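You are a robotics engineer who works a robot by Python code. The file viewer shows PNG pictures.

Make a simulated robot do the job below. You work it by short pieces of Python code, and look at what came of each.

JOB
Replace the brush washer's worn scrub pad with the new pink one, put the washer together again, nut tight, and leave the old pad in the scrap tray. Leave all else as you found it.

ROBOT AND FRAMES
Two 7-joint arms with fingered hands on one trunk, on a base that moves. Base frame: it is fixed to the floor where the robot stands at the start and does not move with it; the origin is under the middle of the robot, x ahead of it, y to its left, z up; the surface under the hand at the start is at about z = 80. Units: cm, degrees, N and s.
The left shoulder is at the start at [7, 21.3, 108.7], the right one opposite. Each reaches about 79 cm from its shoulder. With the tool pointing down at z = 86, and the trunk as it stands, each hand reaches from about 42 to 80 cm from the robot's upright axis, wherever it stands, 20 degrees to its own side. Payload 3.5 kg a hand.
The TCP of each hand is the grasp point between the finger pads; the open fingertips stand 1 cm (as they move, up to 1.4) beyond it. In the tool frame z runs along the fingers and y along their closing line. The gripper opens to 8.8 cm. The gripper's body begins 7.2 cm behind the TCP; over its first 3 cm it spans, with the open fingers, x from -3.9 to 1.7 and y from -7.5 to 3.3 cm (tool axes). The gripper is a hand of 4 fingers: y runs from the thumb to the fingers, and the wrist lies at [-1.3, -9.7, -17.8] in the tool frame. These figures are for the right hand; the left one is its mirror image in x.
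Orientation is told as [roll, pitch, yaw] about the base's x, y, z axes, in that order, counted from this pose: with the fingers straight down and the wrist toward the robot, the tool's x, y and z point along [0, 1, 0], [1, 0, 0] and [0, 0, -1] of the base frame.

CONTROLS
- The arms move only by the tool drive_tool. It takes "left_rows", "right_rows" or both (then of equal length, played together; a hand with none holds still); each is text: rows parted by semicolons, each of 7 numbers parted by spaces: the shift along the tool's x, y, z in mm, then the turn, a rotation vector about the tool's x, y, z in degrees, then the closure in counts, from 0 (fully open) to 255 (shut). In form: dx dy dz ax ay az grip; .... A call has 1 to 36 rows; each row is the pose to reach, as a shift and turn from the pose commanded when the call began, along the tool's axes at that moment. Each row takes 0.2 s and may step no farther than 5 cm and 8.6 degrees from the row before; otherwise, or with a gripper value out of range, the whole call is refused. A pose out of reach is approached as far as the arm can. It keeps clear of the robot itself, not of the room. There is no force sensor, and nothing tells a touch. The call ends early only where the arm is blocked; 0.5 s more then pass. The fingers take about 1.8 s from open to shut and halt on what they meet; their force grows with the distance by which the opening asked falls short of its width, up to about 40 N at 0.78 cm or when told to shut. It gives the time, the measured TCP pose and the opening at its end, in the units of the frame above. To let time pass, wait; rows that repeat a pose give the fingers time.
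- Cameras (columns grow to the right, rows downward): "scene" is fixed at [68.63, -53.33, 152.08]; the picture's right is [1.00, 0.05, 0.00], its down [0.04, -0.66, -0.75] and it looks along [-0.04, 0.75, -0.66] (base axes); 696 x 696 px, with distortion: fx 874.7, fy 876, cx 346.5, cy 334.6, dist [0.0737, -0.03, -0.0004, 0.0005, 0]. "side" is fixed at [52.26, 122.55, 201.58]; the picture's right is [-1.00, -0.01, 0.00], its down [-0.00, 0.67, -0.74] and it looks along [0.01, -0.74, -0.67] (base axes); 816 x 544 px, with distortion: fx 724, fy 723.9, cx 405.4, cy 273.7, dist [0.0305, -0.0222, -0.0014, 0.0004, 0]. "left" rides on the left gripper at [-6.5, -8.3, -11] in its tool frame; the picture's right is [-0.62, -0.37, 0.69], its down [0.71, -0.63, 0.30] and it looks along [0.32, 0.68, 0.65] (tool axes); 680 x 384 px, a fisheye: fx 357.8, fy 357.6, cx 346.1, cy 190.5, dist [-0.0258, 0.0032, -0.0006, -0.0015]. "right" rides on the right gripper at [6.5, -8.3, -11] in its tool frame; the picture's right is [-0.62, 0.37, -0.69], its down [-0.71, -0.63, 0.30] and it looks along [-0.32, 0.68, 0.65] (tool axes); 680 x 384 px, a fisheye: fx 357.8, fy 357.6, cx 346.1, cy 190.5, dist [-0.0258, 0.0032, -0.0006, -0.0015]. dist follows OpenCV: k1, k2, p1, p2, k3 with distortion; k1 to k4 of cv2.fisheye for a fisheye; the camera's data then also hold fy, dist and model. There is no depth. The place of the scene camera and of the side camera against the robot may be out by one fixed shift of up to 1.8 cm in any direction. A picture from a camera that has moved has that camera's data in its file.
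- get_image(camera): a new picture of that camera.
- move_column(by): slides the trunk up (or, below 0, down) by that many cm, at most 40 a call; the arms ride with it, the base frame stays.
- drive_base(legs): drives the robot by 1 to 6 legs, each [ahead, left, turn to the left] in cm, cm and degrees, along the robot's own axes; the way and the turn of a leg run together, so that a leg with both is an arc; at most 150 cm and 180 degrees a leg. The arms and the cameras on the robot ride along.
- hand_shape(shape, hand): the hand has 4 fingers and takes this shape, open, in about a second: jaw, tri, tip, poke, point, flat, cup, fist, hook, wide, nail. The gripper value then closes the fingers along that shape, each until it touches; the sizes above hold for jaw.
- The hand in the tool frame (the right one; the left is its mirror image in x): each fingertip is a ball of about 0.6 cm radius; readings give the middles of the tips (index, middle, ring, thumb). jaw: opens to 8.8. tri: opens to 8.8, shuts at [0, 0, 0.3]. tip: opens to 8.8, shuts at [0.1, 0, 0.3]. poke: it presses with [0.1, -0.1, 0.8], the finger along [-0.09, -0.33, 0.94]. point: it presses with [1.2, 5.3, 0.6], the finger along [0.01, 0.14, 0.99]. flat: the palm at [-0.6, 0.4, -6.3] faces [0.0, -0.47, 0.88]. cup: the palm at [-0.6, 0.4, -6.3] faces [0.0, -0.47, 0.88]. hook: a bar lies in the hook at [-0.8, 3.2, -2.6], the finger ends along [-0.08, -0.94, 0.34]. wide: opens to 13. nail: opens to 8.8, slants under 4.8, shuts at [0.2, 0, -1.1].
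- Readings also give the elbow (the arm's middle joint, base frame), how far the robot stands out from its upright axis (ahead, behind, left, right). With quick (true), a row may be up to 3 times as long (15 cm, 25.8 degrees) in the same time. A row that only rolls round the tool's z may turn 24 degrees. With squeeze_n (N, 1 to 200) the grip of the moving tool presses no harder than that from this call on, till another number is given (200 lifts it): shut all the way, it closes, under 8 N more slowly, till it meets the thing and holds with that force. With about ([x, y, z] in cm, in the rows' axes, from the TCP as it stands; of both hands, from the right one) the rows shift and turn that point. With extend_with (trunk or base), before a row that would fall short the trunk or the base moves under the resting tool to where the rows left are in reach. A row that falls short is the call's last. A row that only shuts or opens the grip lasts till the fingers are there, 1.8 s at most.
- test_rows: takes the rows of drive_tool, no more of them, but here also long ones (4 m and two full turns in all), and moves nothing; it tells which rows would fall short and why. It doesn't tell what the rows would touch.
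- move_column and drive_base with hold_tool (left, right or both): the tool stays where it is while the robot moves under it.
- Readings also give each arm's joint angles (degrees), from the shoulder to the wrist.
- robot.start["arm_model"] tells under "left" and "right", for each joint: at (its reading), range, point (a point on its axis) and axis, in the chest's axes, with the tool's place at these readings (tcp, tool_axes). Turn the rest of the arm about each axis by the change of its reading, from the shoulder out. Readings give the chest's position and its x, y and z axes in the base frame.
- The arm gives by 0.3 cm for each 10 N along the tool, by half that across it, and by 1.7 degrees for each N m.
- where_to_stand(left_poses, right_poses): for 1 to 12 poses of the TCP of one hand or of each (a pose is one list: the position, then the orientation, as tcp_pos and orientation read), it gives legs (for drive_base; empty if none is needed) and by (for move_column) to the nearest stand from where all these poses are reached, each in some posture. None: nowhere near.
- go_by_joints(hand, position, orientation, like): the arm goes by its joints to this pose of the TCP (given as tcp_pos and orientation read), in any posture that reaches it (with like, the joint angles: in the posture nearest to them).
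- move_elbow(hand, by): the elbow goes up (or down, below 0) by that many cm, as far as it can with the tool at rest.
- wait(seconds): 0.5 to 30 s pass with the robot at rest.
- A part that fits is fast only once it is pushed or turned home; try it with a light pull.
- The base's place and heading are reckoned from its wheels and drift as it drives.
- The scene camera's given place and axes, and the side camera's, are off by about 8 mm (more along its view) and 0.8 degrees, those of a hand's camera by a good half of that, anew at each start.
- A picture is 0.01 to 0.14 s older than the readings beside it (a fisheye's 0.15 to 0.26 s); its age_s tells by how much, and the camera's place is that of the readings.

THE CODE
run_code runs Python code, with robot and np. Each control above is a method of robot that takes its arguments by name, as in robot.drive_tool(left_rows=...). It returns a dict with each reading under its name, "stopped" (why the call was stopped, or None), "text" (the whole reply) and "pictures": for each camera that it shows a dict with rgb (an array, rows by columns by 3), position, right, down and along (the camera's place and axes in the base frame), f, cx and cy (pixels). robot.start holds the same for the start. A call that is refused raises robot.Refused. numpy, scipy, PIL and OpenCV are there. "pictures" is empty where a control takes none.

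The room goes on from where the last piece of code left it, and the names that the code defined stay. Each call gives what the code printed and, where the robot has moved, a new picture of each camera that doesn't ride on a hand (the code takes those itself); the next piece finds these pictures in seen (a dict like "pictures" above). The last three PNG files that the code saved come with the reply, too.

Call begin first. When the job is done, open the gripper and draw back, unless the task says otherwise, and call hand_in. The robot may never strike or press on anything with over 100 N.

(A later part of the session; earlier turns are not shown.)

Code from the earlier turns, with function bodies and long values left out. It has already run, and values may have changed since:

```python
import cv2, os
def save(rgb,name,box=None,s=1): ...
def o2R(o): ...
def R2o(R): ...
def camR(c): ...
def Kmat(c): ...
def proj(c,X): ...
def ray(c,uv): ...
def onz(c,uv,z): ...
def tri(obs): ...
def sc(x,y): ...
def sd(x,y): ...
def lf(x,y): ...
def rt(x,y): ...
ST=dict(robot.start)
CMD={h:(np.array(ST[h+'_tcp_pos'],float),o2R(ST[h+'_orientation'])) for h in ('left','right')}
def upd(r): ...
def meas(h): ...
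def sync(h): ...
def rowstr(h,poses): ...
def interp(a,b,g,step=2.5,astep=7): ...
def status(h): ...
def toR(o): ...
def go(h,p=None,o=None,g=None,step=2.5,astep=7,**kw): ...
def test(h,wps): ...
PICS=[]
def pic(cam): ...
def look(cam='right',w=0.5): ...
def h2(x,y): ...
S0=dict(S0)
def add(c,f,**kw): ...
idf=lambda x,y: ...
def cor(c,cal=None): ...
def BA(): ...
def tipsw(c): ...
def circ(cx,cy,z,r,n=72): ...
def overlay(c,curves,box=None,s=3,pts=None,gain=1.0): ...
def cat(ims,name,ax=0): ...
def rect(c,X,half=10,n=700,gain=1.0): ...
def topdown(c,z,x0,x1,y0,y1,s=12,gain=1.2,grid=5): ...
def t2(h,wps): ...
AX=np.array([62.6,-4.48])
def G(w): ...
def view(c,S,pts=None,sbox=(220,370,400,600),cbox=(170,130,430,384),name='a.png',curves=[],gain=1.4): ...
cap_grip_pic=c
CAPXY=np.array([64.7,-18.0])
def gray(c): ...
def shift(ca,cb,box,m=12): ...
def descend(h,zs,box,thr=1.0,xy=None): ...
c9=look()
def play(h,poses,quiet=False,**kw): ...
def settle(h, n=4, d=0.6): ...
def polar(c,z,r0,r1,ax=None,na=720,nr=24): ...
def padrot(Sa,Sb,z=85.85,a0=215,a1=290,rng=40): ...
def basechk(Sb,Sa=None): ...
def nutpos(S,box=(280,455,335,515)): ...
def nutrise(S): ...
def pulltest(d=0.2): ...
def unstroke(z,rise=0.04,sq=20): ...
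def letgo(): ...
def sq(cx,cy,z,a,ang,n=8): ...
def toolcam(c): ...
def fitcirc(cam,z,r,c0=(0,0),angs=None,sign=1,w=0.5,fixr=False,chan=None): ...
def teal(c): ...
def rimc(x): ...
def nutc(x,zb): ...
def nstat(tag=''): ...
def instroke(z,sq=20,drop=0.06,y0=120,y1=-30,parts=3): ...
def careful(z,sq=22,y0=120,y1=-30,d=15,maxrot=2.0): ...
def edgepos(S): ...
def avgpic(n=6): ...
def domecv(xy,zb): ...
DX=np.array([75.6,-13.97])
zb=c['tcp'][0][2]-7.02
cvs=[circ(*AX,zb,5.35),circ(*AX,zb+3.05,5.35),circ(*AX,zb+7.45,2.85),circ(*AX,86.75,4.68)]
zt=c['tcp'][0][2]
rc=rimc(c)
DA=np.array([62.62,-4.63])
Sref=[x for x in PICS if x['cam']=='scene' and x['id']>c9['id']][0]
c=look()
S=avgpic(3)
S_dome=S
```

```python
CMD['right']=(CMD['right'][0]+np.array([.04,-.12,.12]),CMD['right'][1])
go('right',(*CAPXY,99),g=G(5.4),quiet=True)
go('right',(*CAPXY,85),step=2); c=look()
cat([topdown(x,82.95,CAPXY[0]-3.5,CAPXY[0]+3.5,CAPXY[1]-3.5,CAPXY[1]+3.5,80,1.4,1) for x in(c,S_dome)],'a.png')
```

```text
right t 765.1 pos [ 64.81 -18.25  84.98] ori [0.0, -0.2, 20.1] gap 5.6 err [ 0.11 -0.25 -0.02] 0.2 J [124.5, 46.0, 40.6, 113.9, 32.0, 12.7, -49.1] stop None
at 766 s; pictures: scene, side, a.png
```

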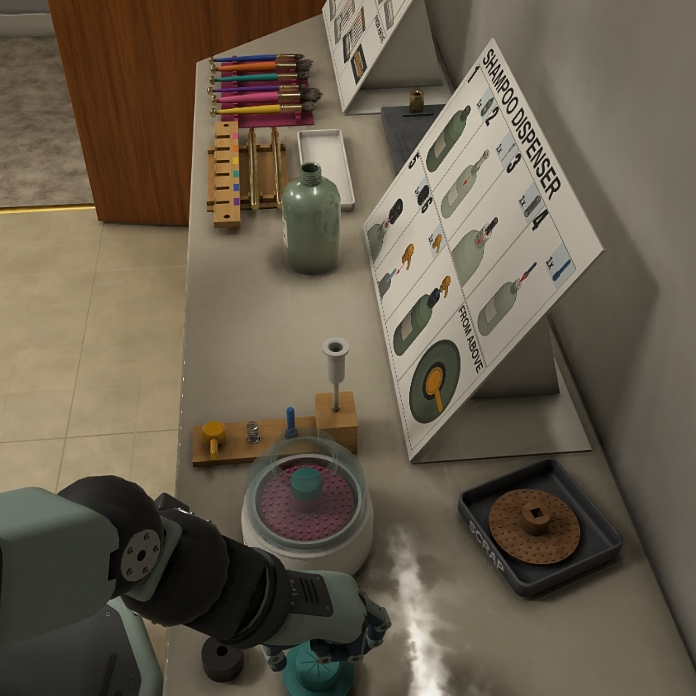

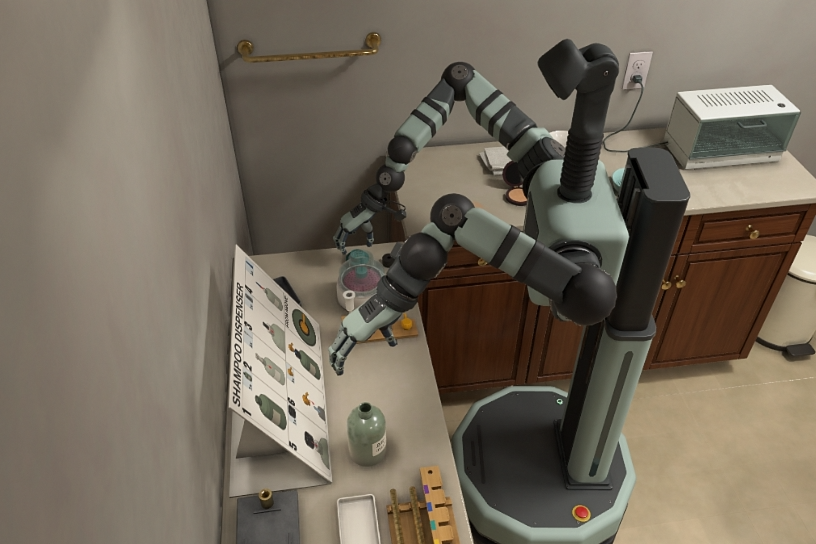

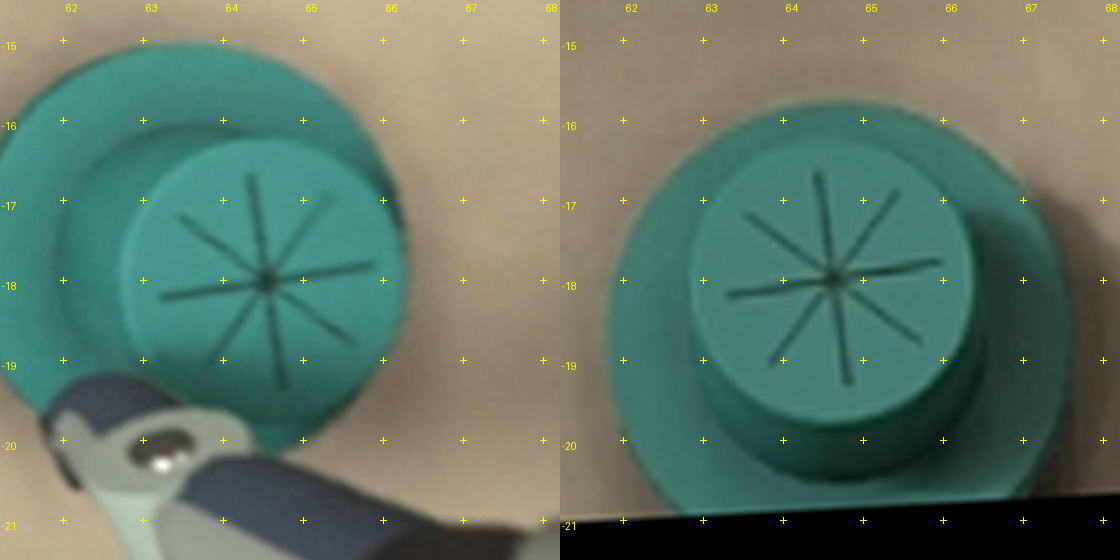

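```python
CX=np.array([64.58,-17.85])
go('right',(*CX,82.6),step=0.6); a0=look()
go('right',g=255,squeeze_n=12); upd(robot.wait(seconds=1.0)); print(ST['right_fingertips'],ST['right_finger_gap'])
a1=pic('right')
go('right',(*CX,85),step=0.6,quiet=True)
go('right',(*CX,98),step=2,quiet=True)
go('right',(*AX,98),step=1.5,quiet=True)
go('right',(*AX,96.1),step=0.5); c=look(); S=avgpic(3); print(ST['right_fingertips'],ST['right_finger_gap'])
cat([overlay(x,[],(180,170,380,384),2.6,None,1.4) for x in(cap_grip_pic,a1,c)],'a.png')
Sc=[x for x in PICS if x['cam']=='scene' and x['id']>cap_grip_pic['id']][0]
print(cap_grip_pic['tcp'][0],c['tcp'][0],'star',shift(cap_grip_pic,c,(300,222,345,270)),'rim',rimc(cap_grip_pic),rimc(c),'scene',shift(Sc,S,(275,435,335,470),6))
cat([overlay(x,[],(250,400,365,520),6,None,1.6) for x in(Sc,S)],'b.png')
```

```text
right t 766.9 pos [ 64.62 -17.94  82.76] ori [0.1, -0.2, 20.0] gap 5.6 err [ 0.04 -0.09  0.16] 0.2 J [121.0, 45.3, 39.7, 113.3, 29.0, 15.3, -50.2] stop None
right t 769.5 pos [ 64.62 -17.94  82.8 ] ori [-0.1, -0.4, 20.0] gap 2.77 err [ 0.04 -0.09  0.2 ] 0.4 J [121.1, 45.3, 39.8, 113.3, 29.0, 15.3, -50.2] stop None
[[0.73, 1.74, 0.24], [-0.79, 1.64, 0.42], [-2.13, -0.5, -5.47], [0.04, -2.5, 0.29]] 2.68
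right t 777.6 pos [62.61 -4.42 96.08] ori [-0.1, -0.2, 20.0] gap 2.61 err [ 0.01  0.06 -0.02] 0.2 J [136.1, 24.7, 55.3, 115.4, 46.6, 2.9, -20.0] stop None
[[0.73, 1.74, 0.24], [-0.79, 1.64, 0.42], [-2.13, -0.5, -5.47], [0.04, -2.5, 0.29]] 2.61
[62.71 -4.64 96.27] [62.6  -4.42 96.11] star [1.17 6.26 0.98] rim [-0.13  0.07] [-0.11 -0.06] scene [-1.44  0.98  0.93]
at 778 s; pictures: scene, side, a.png, b.png
```

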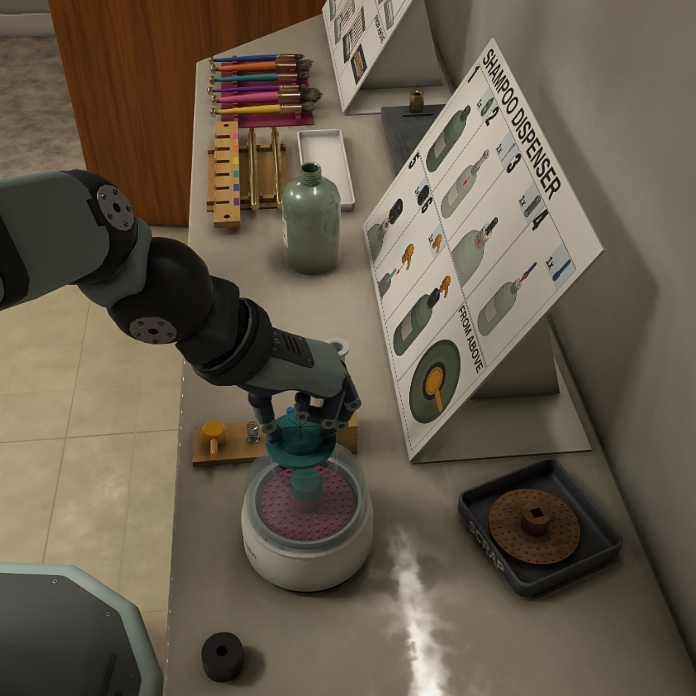

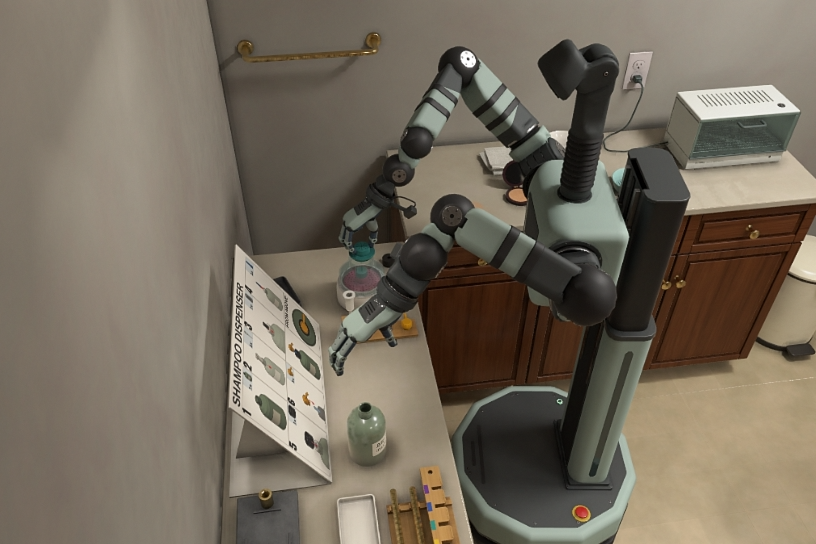

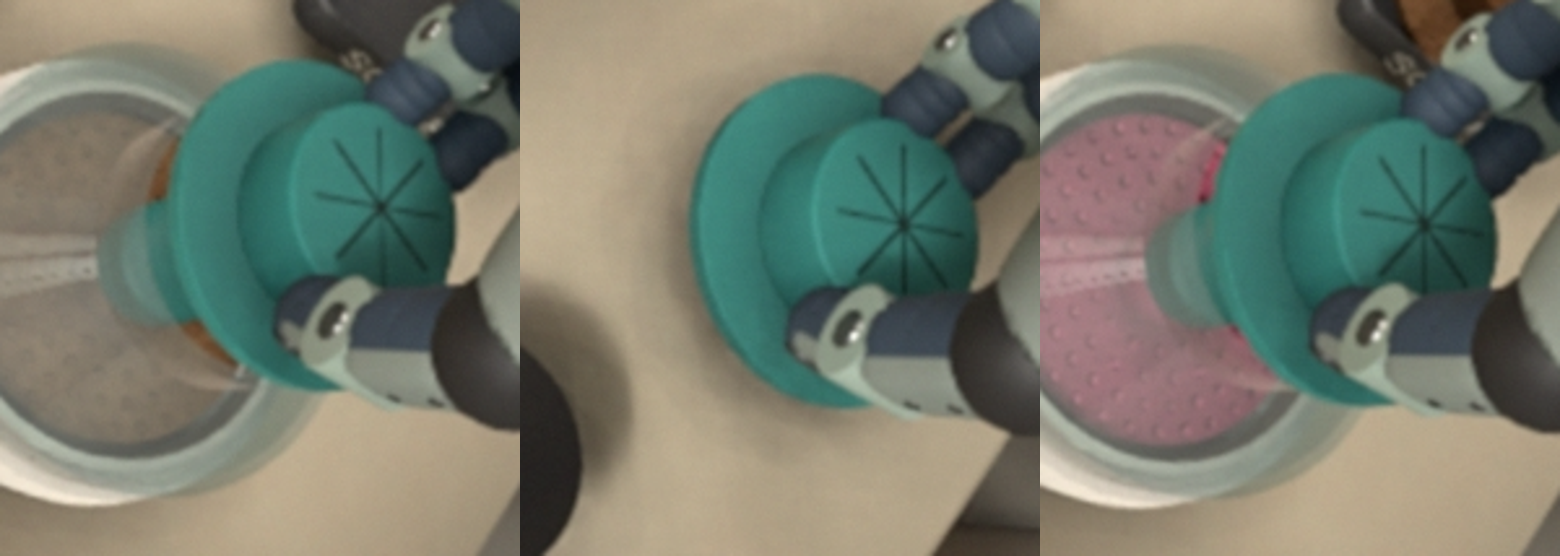

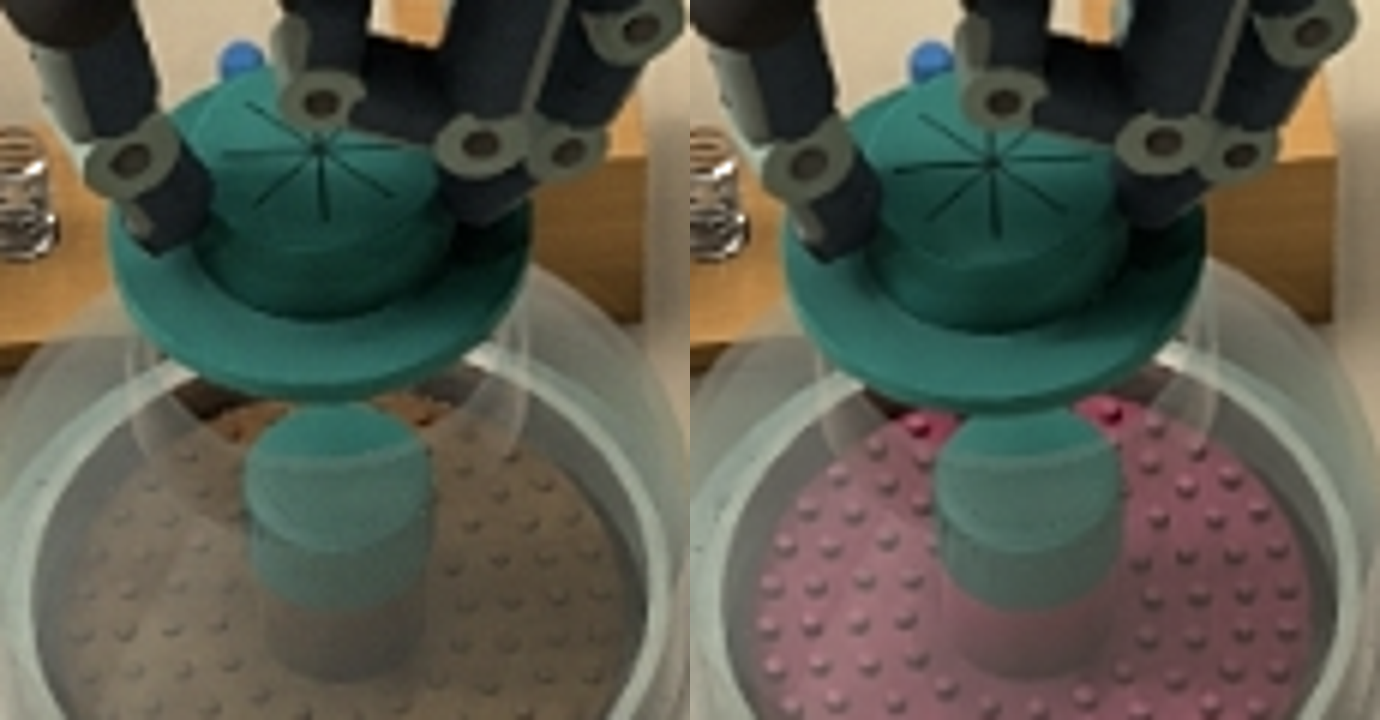

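```python
def star(x,uv0,r=3):
    g=cv2.GaussianBlur(np.asarray(x['rgb']).astype(np.float32)[...,1],(0,0),1.2); u,v=int(round(uv0[0])),int(round(uv0[1]))
    w=g[v-r:v+r+1,u-r:u+r+1]; j,i=np.unravel_index(w.argmin(),w.shape); j+=v-r;i+=u-r
    f=lambda a,b,c_:0.5*(a-c_)/(a-2*b+c_)
    return np.array([i+f(*g[j,i-1:i+2]),j+f(*g[j-1:j+2,i])])
s_seat=star(S0,(304.3,436.7)); print(s_seat, onz(cor(S0),s_seat,94.9))
def capnow(c,S,hs=(327.5,256),ss=None):
    hs=star(c,hs); p,Rm=c['tcp']; zt=p[2]+0.2
    ss=star(S,proj(cor(S),[p[0]-.3,p[1]-.1,zt])[0] if ss is None else ss,4)
    X,e=tri([(cor(c),hs),(cor(S),ss)]); print('hand',hs,'scene',ss,'X',X,e,'scene at zt',onz(cor(S),ss,zt),'hand at zt',onz(cor(c),hs,zt)); return X
capnow(c,S,ss=(299.7,426.3))
CA=AX+np.array([.33,.12])
go('right',(*CA,96.0),step=0.3); c=look(); S=avgpic(3); capnow(c,S)
cat([overlay(x,[],(250,400,365,520),6,None,1.6) for x in(S0,S)],'b.png')
```

```text
[304.   436.83] [62.62 -4.54 94.9 ]
hand [327.55 256.32] scene [299.66 427.33] X [62.26 -4.76 96.24] [0.08 0.08] scene at zt [62.31 -4.75 96.31] hand at zt [62.11 -4.77 96.31]
right t 778.8 pos [62.95 -4.4  96.05] ori [-0.1, -0.2, 20.0] gap 2.61 err [ 0.02 -0.04  0.05] 0.2 J [135.7, 24.3, 55.2, 114.5, 46.4, 2.8, -20.5] stop None
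hand [327.46 256.07] scene [304.52 428.03] X [62.73 -4.7  96.22] [0.02 0.02] scene at zt [62.72 -4.75 96.25] hand at zt [62.73 -4.68 96.25]
at 779 s; pictures: scene, side, b.png
```

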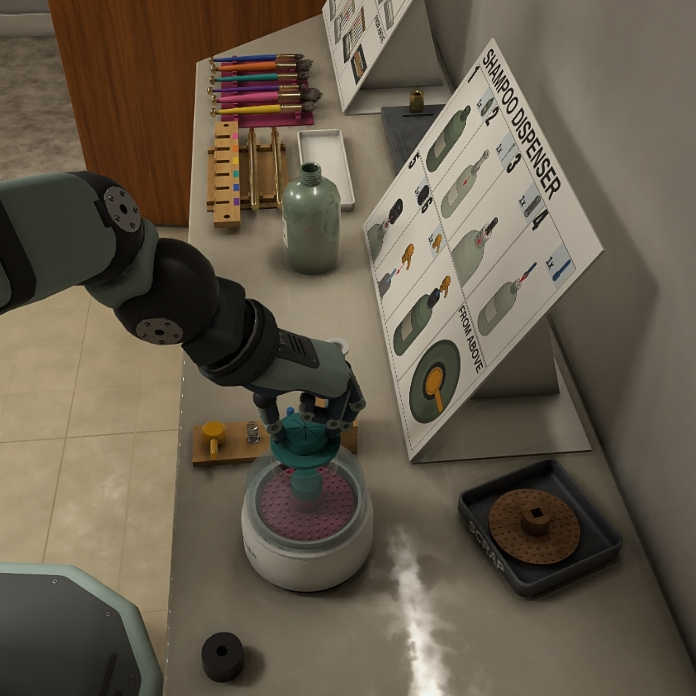

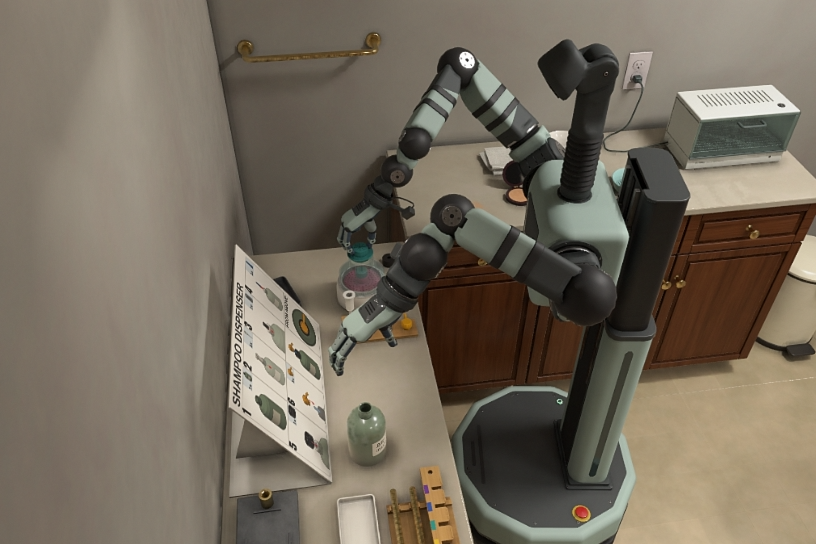

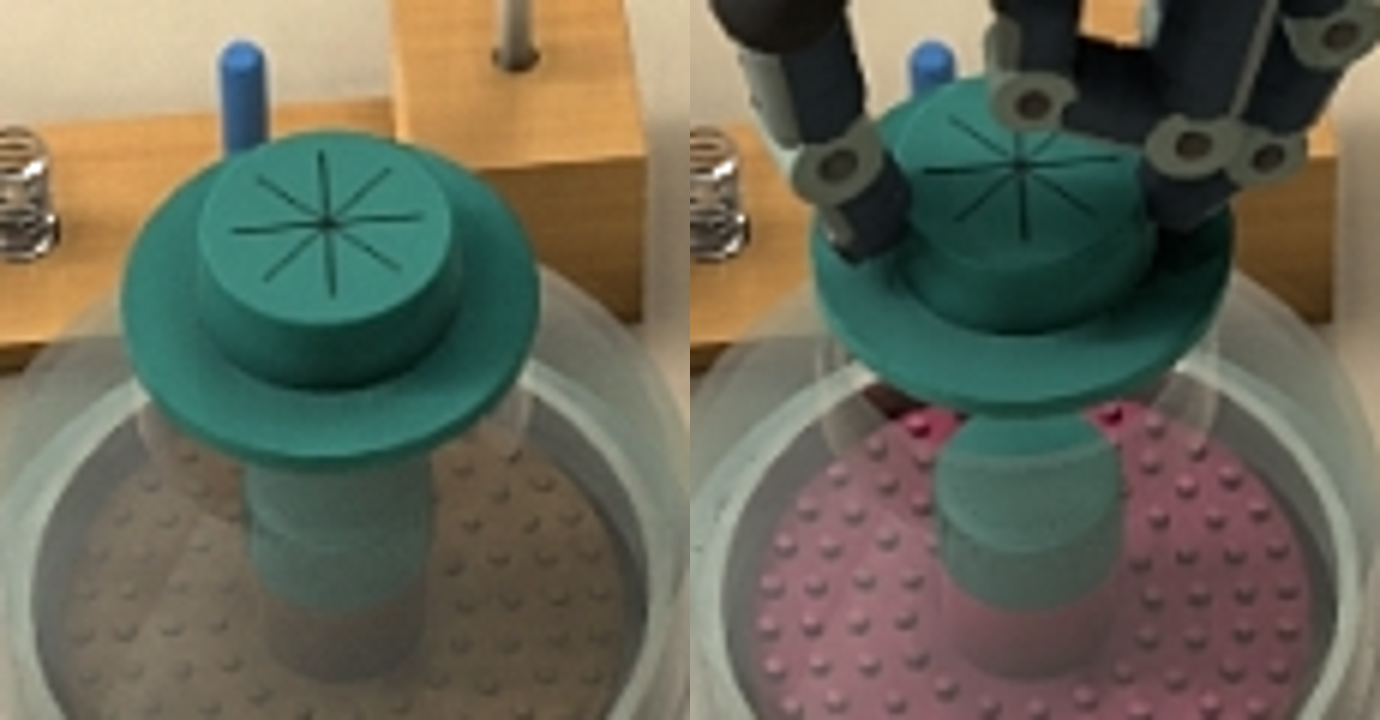

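```python
CA=CA+np.array([-.12,.14])
go('right',(*CA,95.85),quiet=True); c=look(); S=avgpic(2); capnow(c,S)
for z in (95.55,95.3,95.05,94.85,94.65,94.5,94.35):
    go('right',(*CA,z),quiet=True); c=look(); S=avgpic(2)
    print(z,'err',meas('right')[0]-CMD['right'][0],ST['right_orientation']); X=capnow(c,S)
    if meas('right')[0][2]-z>0.25: print('held');break
cat([overlay(x,[],(250,400,365,520),6,None,1.6) for x in(S0,S)],'b.png')
```

```text
hand [327.5  256.02] scene [303.05 427.54] X [62.57 -4.55 96.07] [0. 0.] scene at zt [62.57 -4.56 96.09] hand at zt [62.55 -4.54 96.09]
95.55 err [ 0.05 -0.02  0.11] [0.0, -0.2, 20.1]
hand [327.49 256.08] scene [303.23 430.03] X [62.6  -4.55 95.8 ] [0.02 0.02] scene at zt [62.59 -4.63 95.86] hand at zt [62.57 -4.53 95.86]
95.3 err [ 0.08 -0.05 -0.01] [0.0, -0.2, 20.1]
hand [326.97 255.99] scene [303.25 431.87] X [62.55 -4.6  95.55] [0.04 0.04] scene at zt [62.57 -4.51 95.49] hand at zt [62.56 -4.63 95.49]
95.05 err [ 0.06 -0.16  0.1 ] [0.0, -0.3, 20.2]
hand [327.   255.93] scene [303.68 434.68] X [62.62 -4.64 95.3 ] [0.01 0.01] scene at zt [62.62 -4.69 95.35] hand at zt [62.59 -4.62 95.35]
94.85 err [-0.09  0.02 -0.02] [0.0, -0.1, 20.1]
hand [326.98 255.92] scene [303.03 436.14] X [62.51 -4.56 94.95] [0.05 0.05] scene at zt [62.55 -4.58 95.03] hand at zt [62.39 -4.56 95.03]
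94.65 err [0.08 0.05 0.08] [0.0, -0.1, 20.1]
hand [327.72 256.26] scene [303.42 436.93] X [62.59 -4.48 94.85] [0.03 0.03] scene at zt [62.58 -4.58 94.93] hand at zt [62.54 -4.44 94.93]
94.5 err [0.01 0.01 0.23] [0.0, -0.2, 20.1]
hand [328.13 256.4 ] scene [303.15 437.01] X [62.57 -4.49 94.85] [0.03 0.03] scene at zt [62.56 -4.59 94.93] hand at zt [62.54 -4.45 94.93]
94.35 err [-0.02  0.02  0.36] [0.0, -0.4, 20.0]
hand [328.73 256.48] scene [303.29 436.92] X [62.52 -4.57 94.85] [0.06 0.06] scene at zt [62.56 -4.56 94.91] hand at zt [62.41 -4.58 94.91]
held
at 788 s; pictures: scene, side, b.png
```

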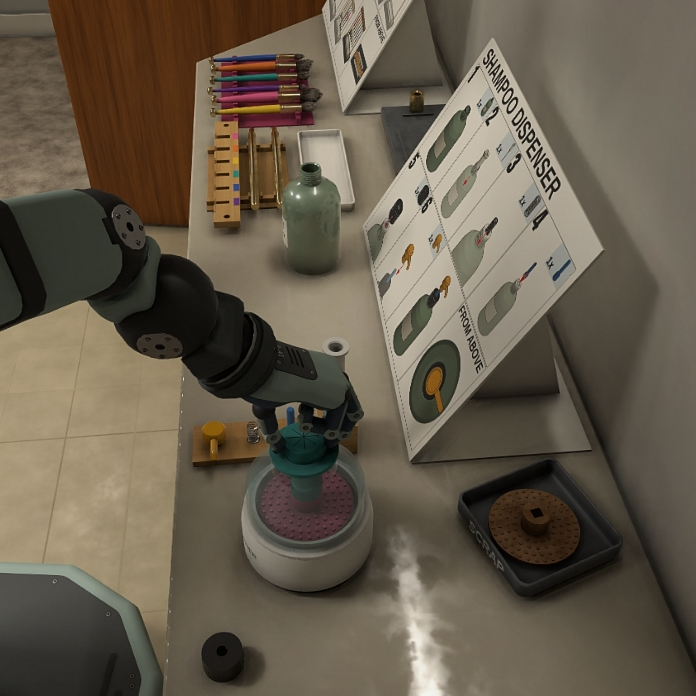

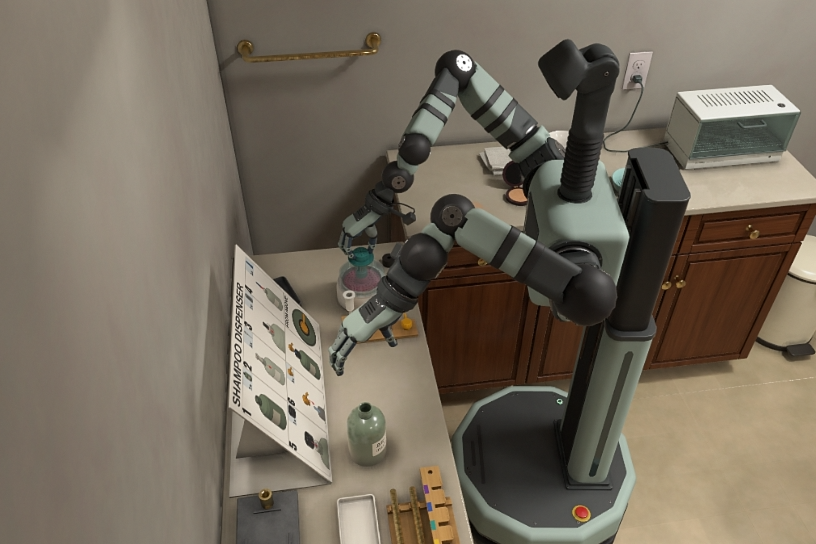

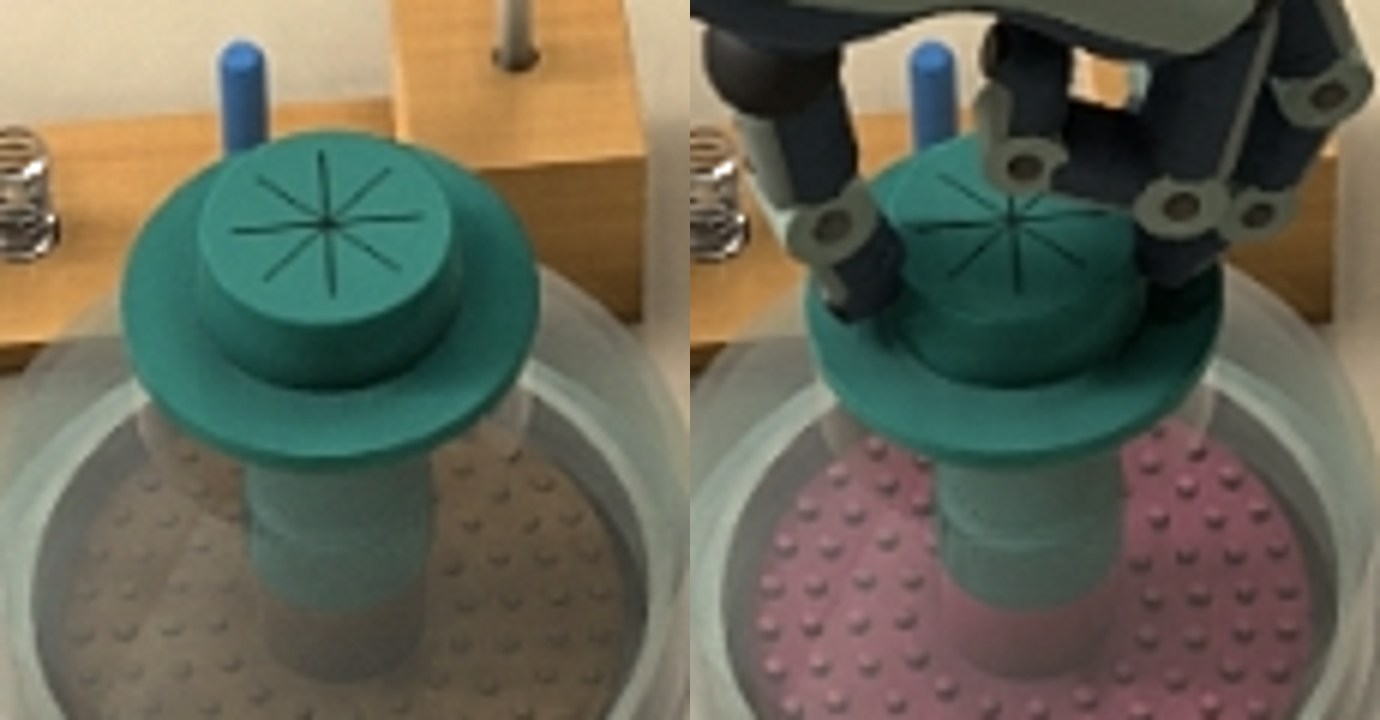

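```python
go('right',(*CA,94.65),quiet=True)
go('right',g=G(6.0),quiet=True); upd(robot.wait(seconds=0.5))
go('right',(*CA,98),step=0.8,quiet=True)
go('right',(*CA,102),step=2,g=0,quiet=True)
t2('right',[((57,-16,106),(0,0,10))])
go('right',(58,-16,106),(0,0,10))
upd(robot.wait(seconds=2)); c=pic('right'); S=avgpic(3); Dd=pic('side')
print(star(S,(304,437)),s_seat); basechk(S,S0)
cat([overlay(x,[],(180,280,640,696),1.7,None,1.3) for x in(S0,S)],'a.png')
cat([overlay(rect(c,(*AX,88),9,700,1.4),[],s=1),overlay(S,[],(230,410,390,600),3.7,None,1.4)],'b.png')
A=np.asarray(S0['rgb']).astype(float);B=np.asarray(S['rgb']).astype(float); B*=np.median(A[100:300,500:690])/np.median(B[100:300,500:690])
save(np.clip(np.abs(A-B)*4,0,255),'c.png')
```

```text
every row is in reach
right t 794.3 pos [ 58.16 -15.99 105.99] ori [0.2, -0.3, 10.1] gap 8.43 err [ 0.16  0.01 -0.01] 0.4 J [157.6, 43.3, 53.0, 122.9, 59.8, -12.1, -21.9] stop None
[300.22 439.3 ] [304.   436.83]
 label [ 0.07 -0.15  1.  ] bottom [0.03 0.   1.  ] right [-0.03 -0.04  1.  ]
at 796 s; pictures: scene, side, a.png, b.png, c.png
```

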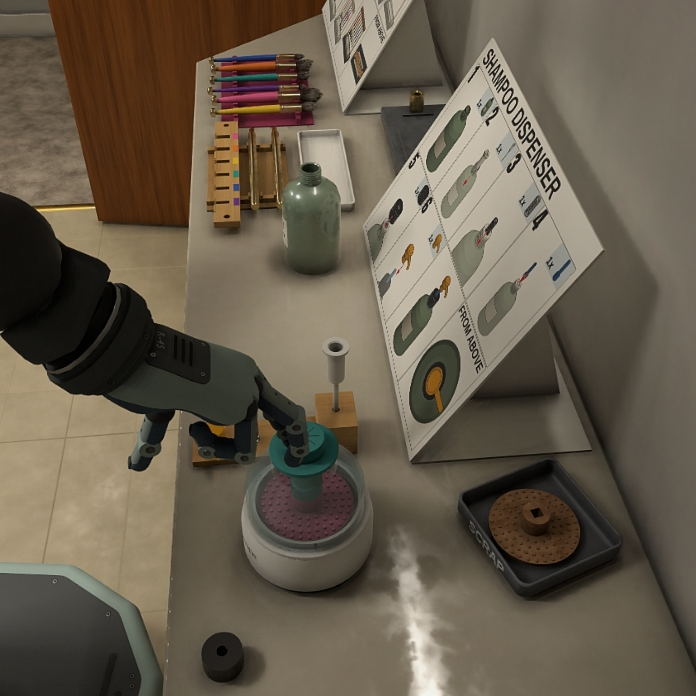

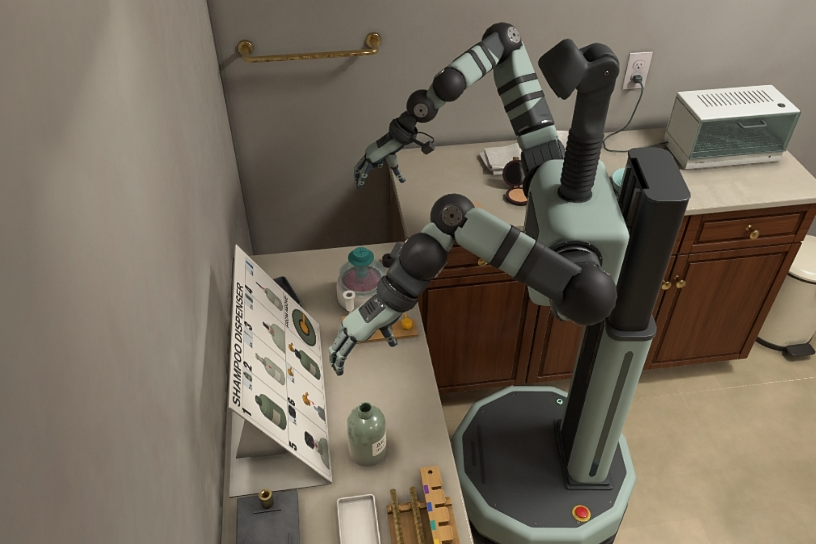

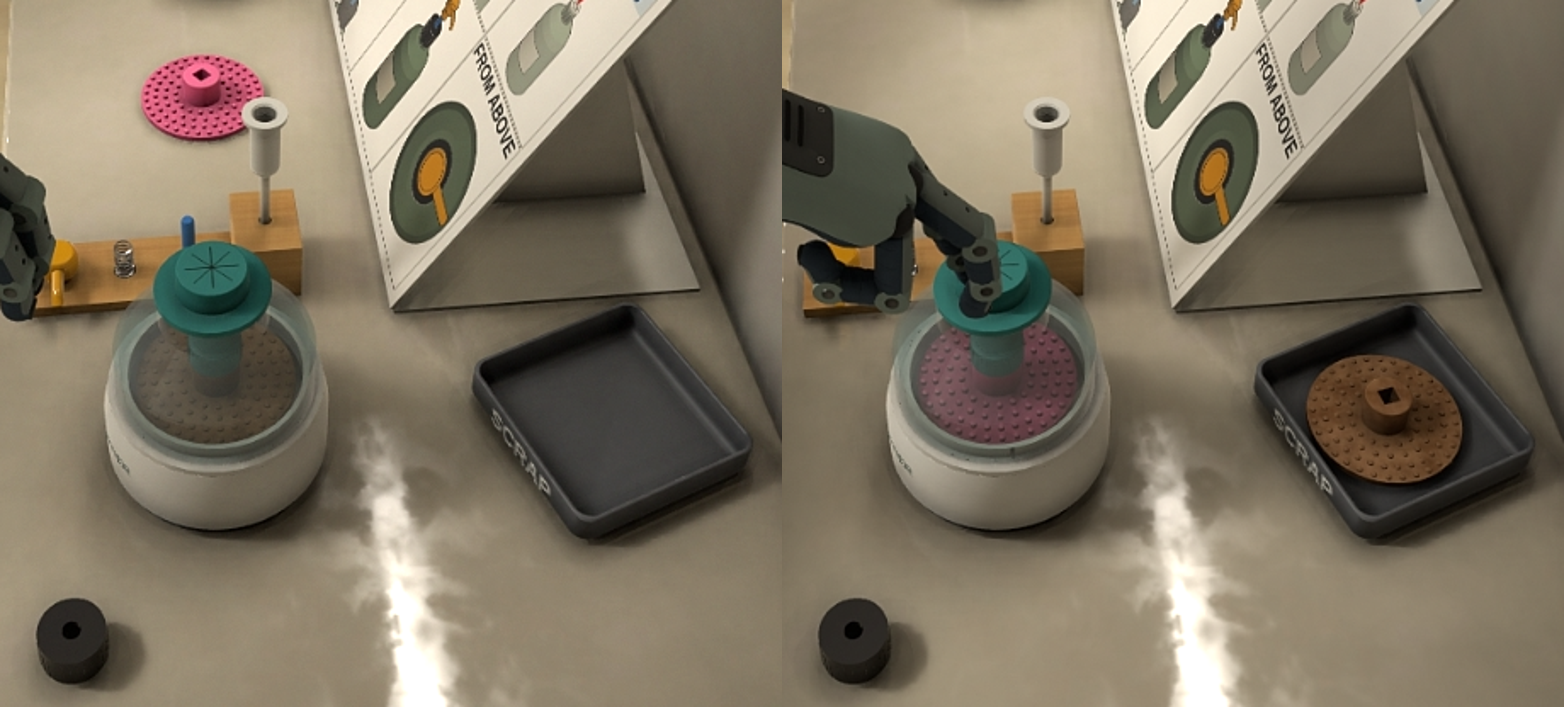

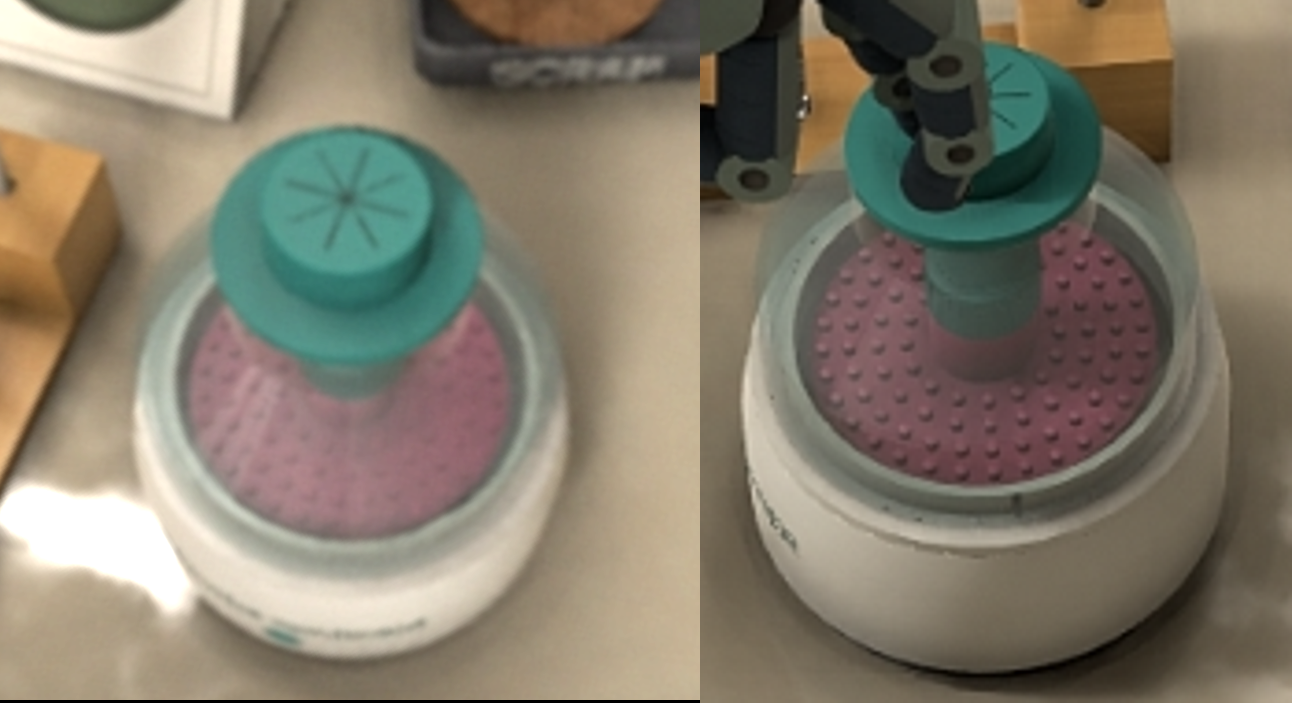

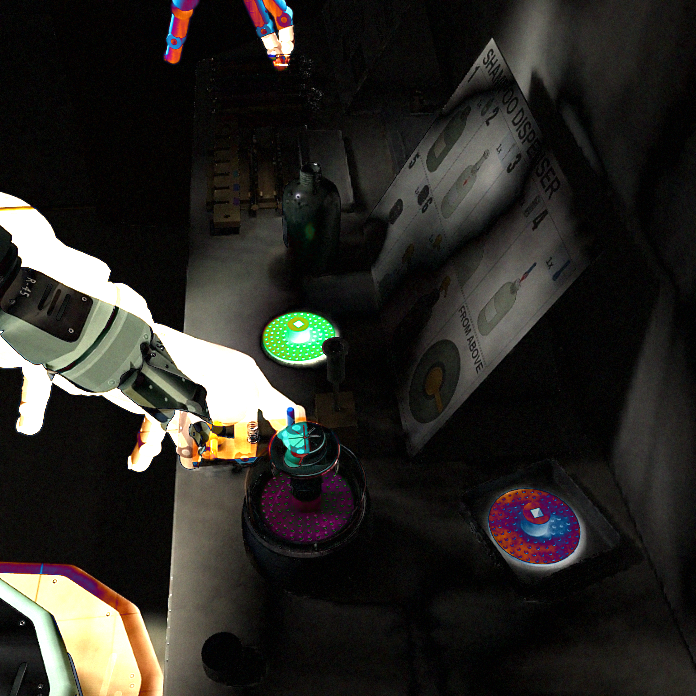

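```python
t2('right',[((54,-12,107),(0,0,10))])
go('right',(54.5,-12,107),(0,0,10))
upd(robot.wait(seconds=2)); S=avgpic(3)
print(star(S,(304,437)),s_seat,'flange',shift(S0,S,(268,450,342,482),5)); basechk(S,S0)
cat([overlay(x,[],(230,410,390,600),4.5,None,1.4) for x in(S0,S)],'a.png')
print(ST['right_finger_gap'],ST['left_finger_gap'])
```

```text
every row is in reach
right t 797.4 pos [ 54.54 -11.96 106.98] ori [0.1, -0.5, 9.9] gap 8.43 err [ 0.04  0.04 -0.02] 0.5 J [157.4, 39.9, 62.8, 128.4, 64.3, -14.2, -11.0] stop None
[302.96 436.09] [304.   436.83] flange [-0.78 -0.71  0.98]
 label [ 0.08 -0.15  1.  ] bottom [ 0.01 -0.    1.  ] right [-0.05 -0.07  1.  ]
8.43 8.74
at 799 s; pictures: scene, side, a.png
```

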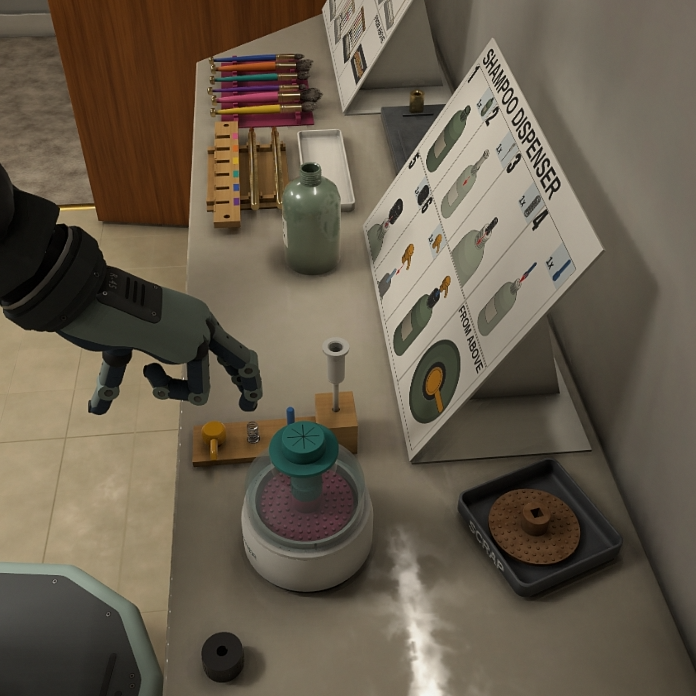

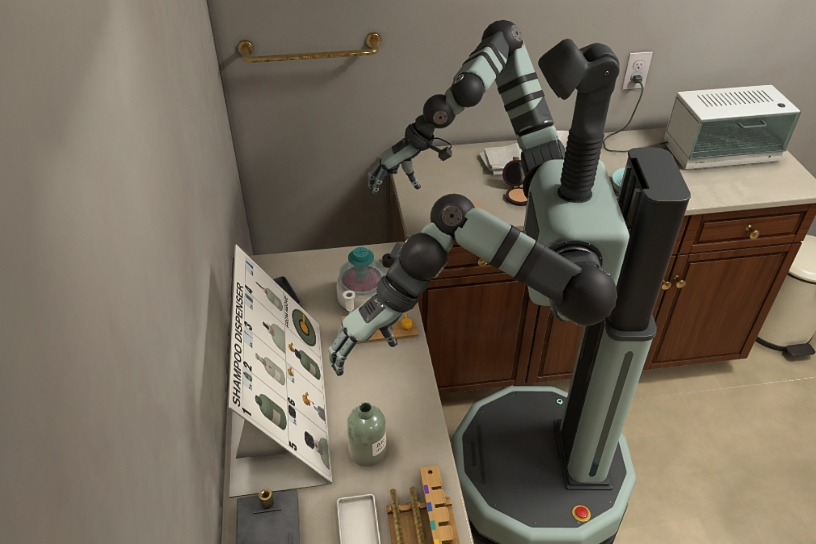

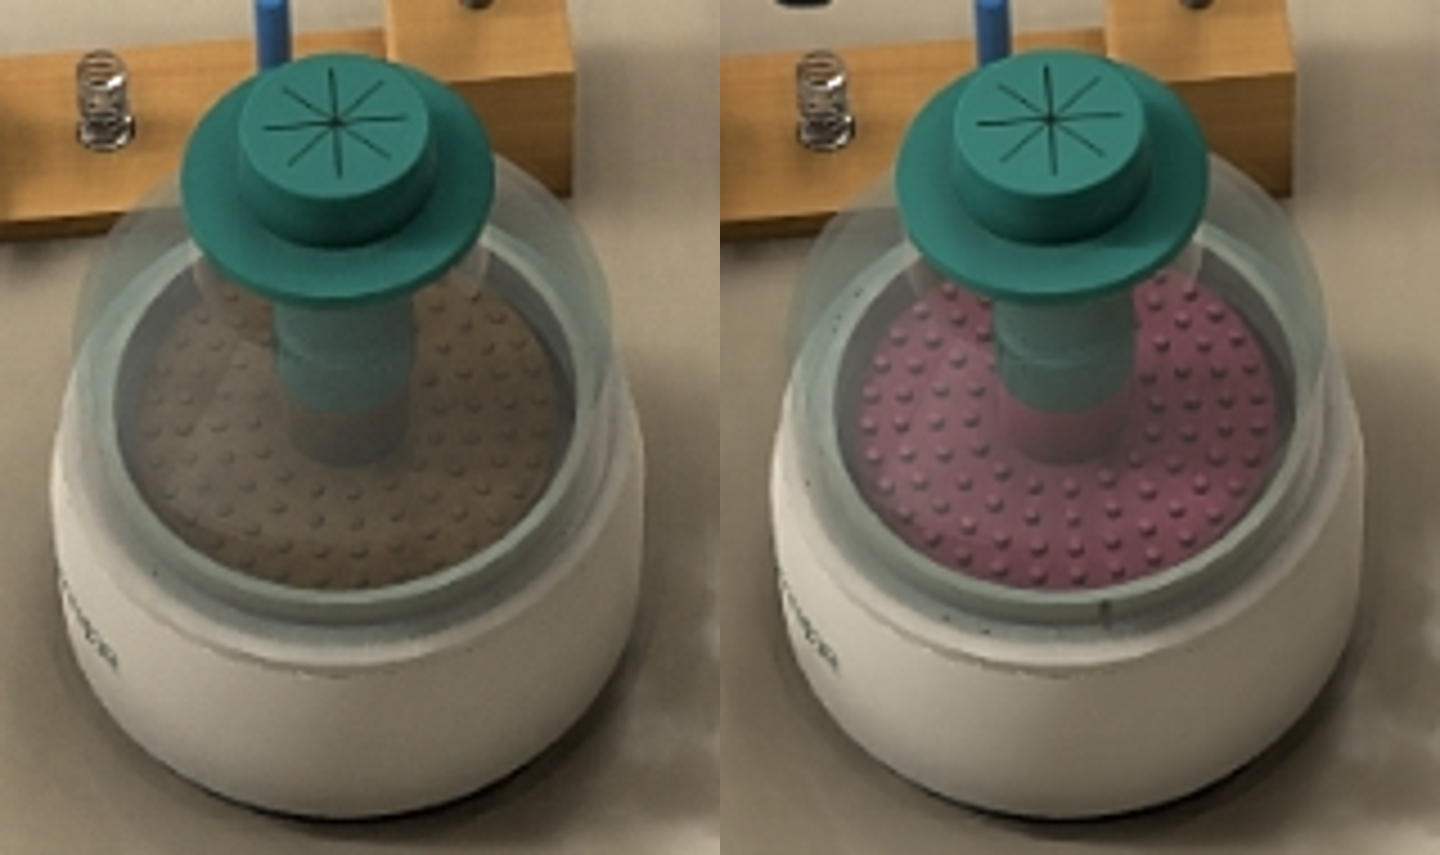

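Request:
hand_in()

```text
Handed in.
```

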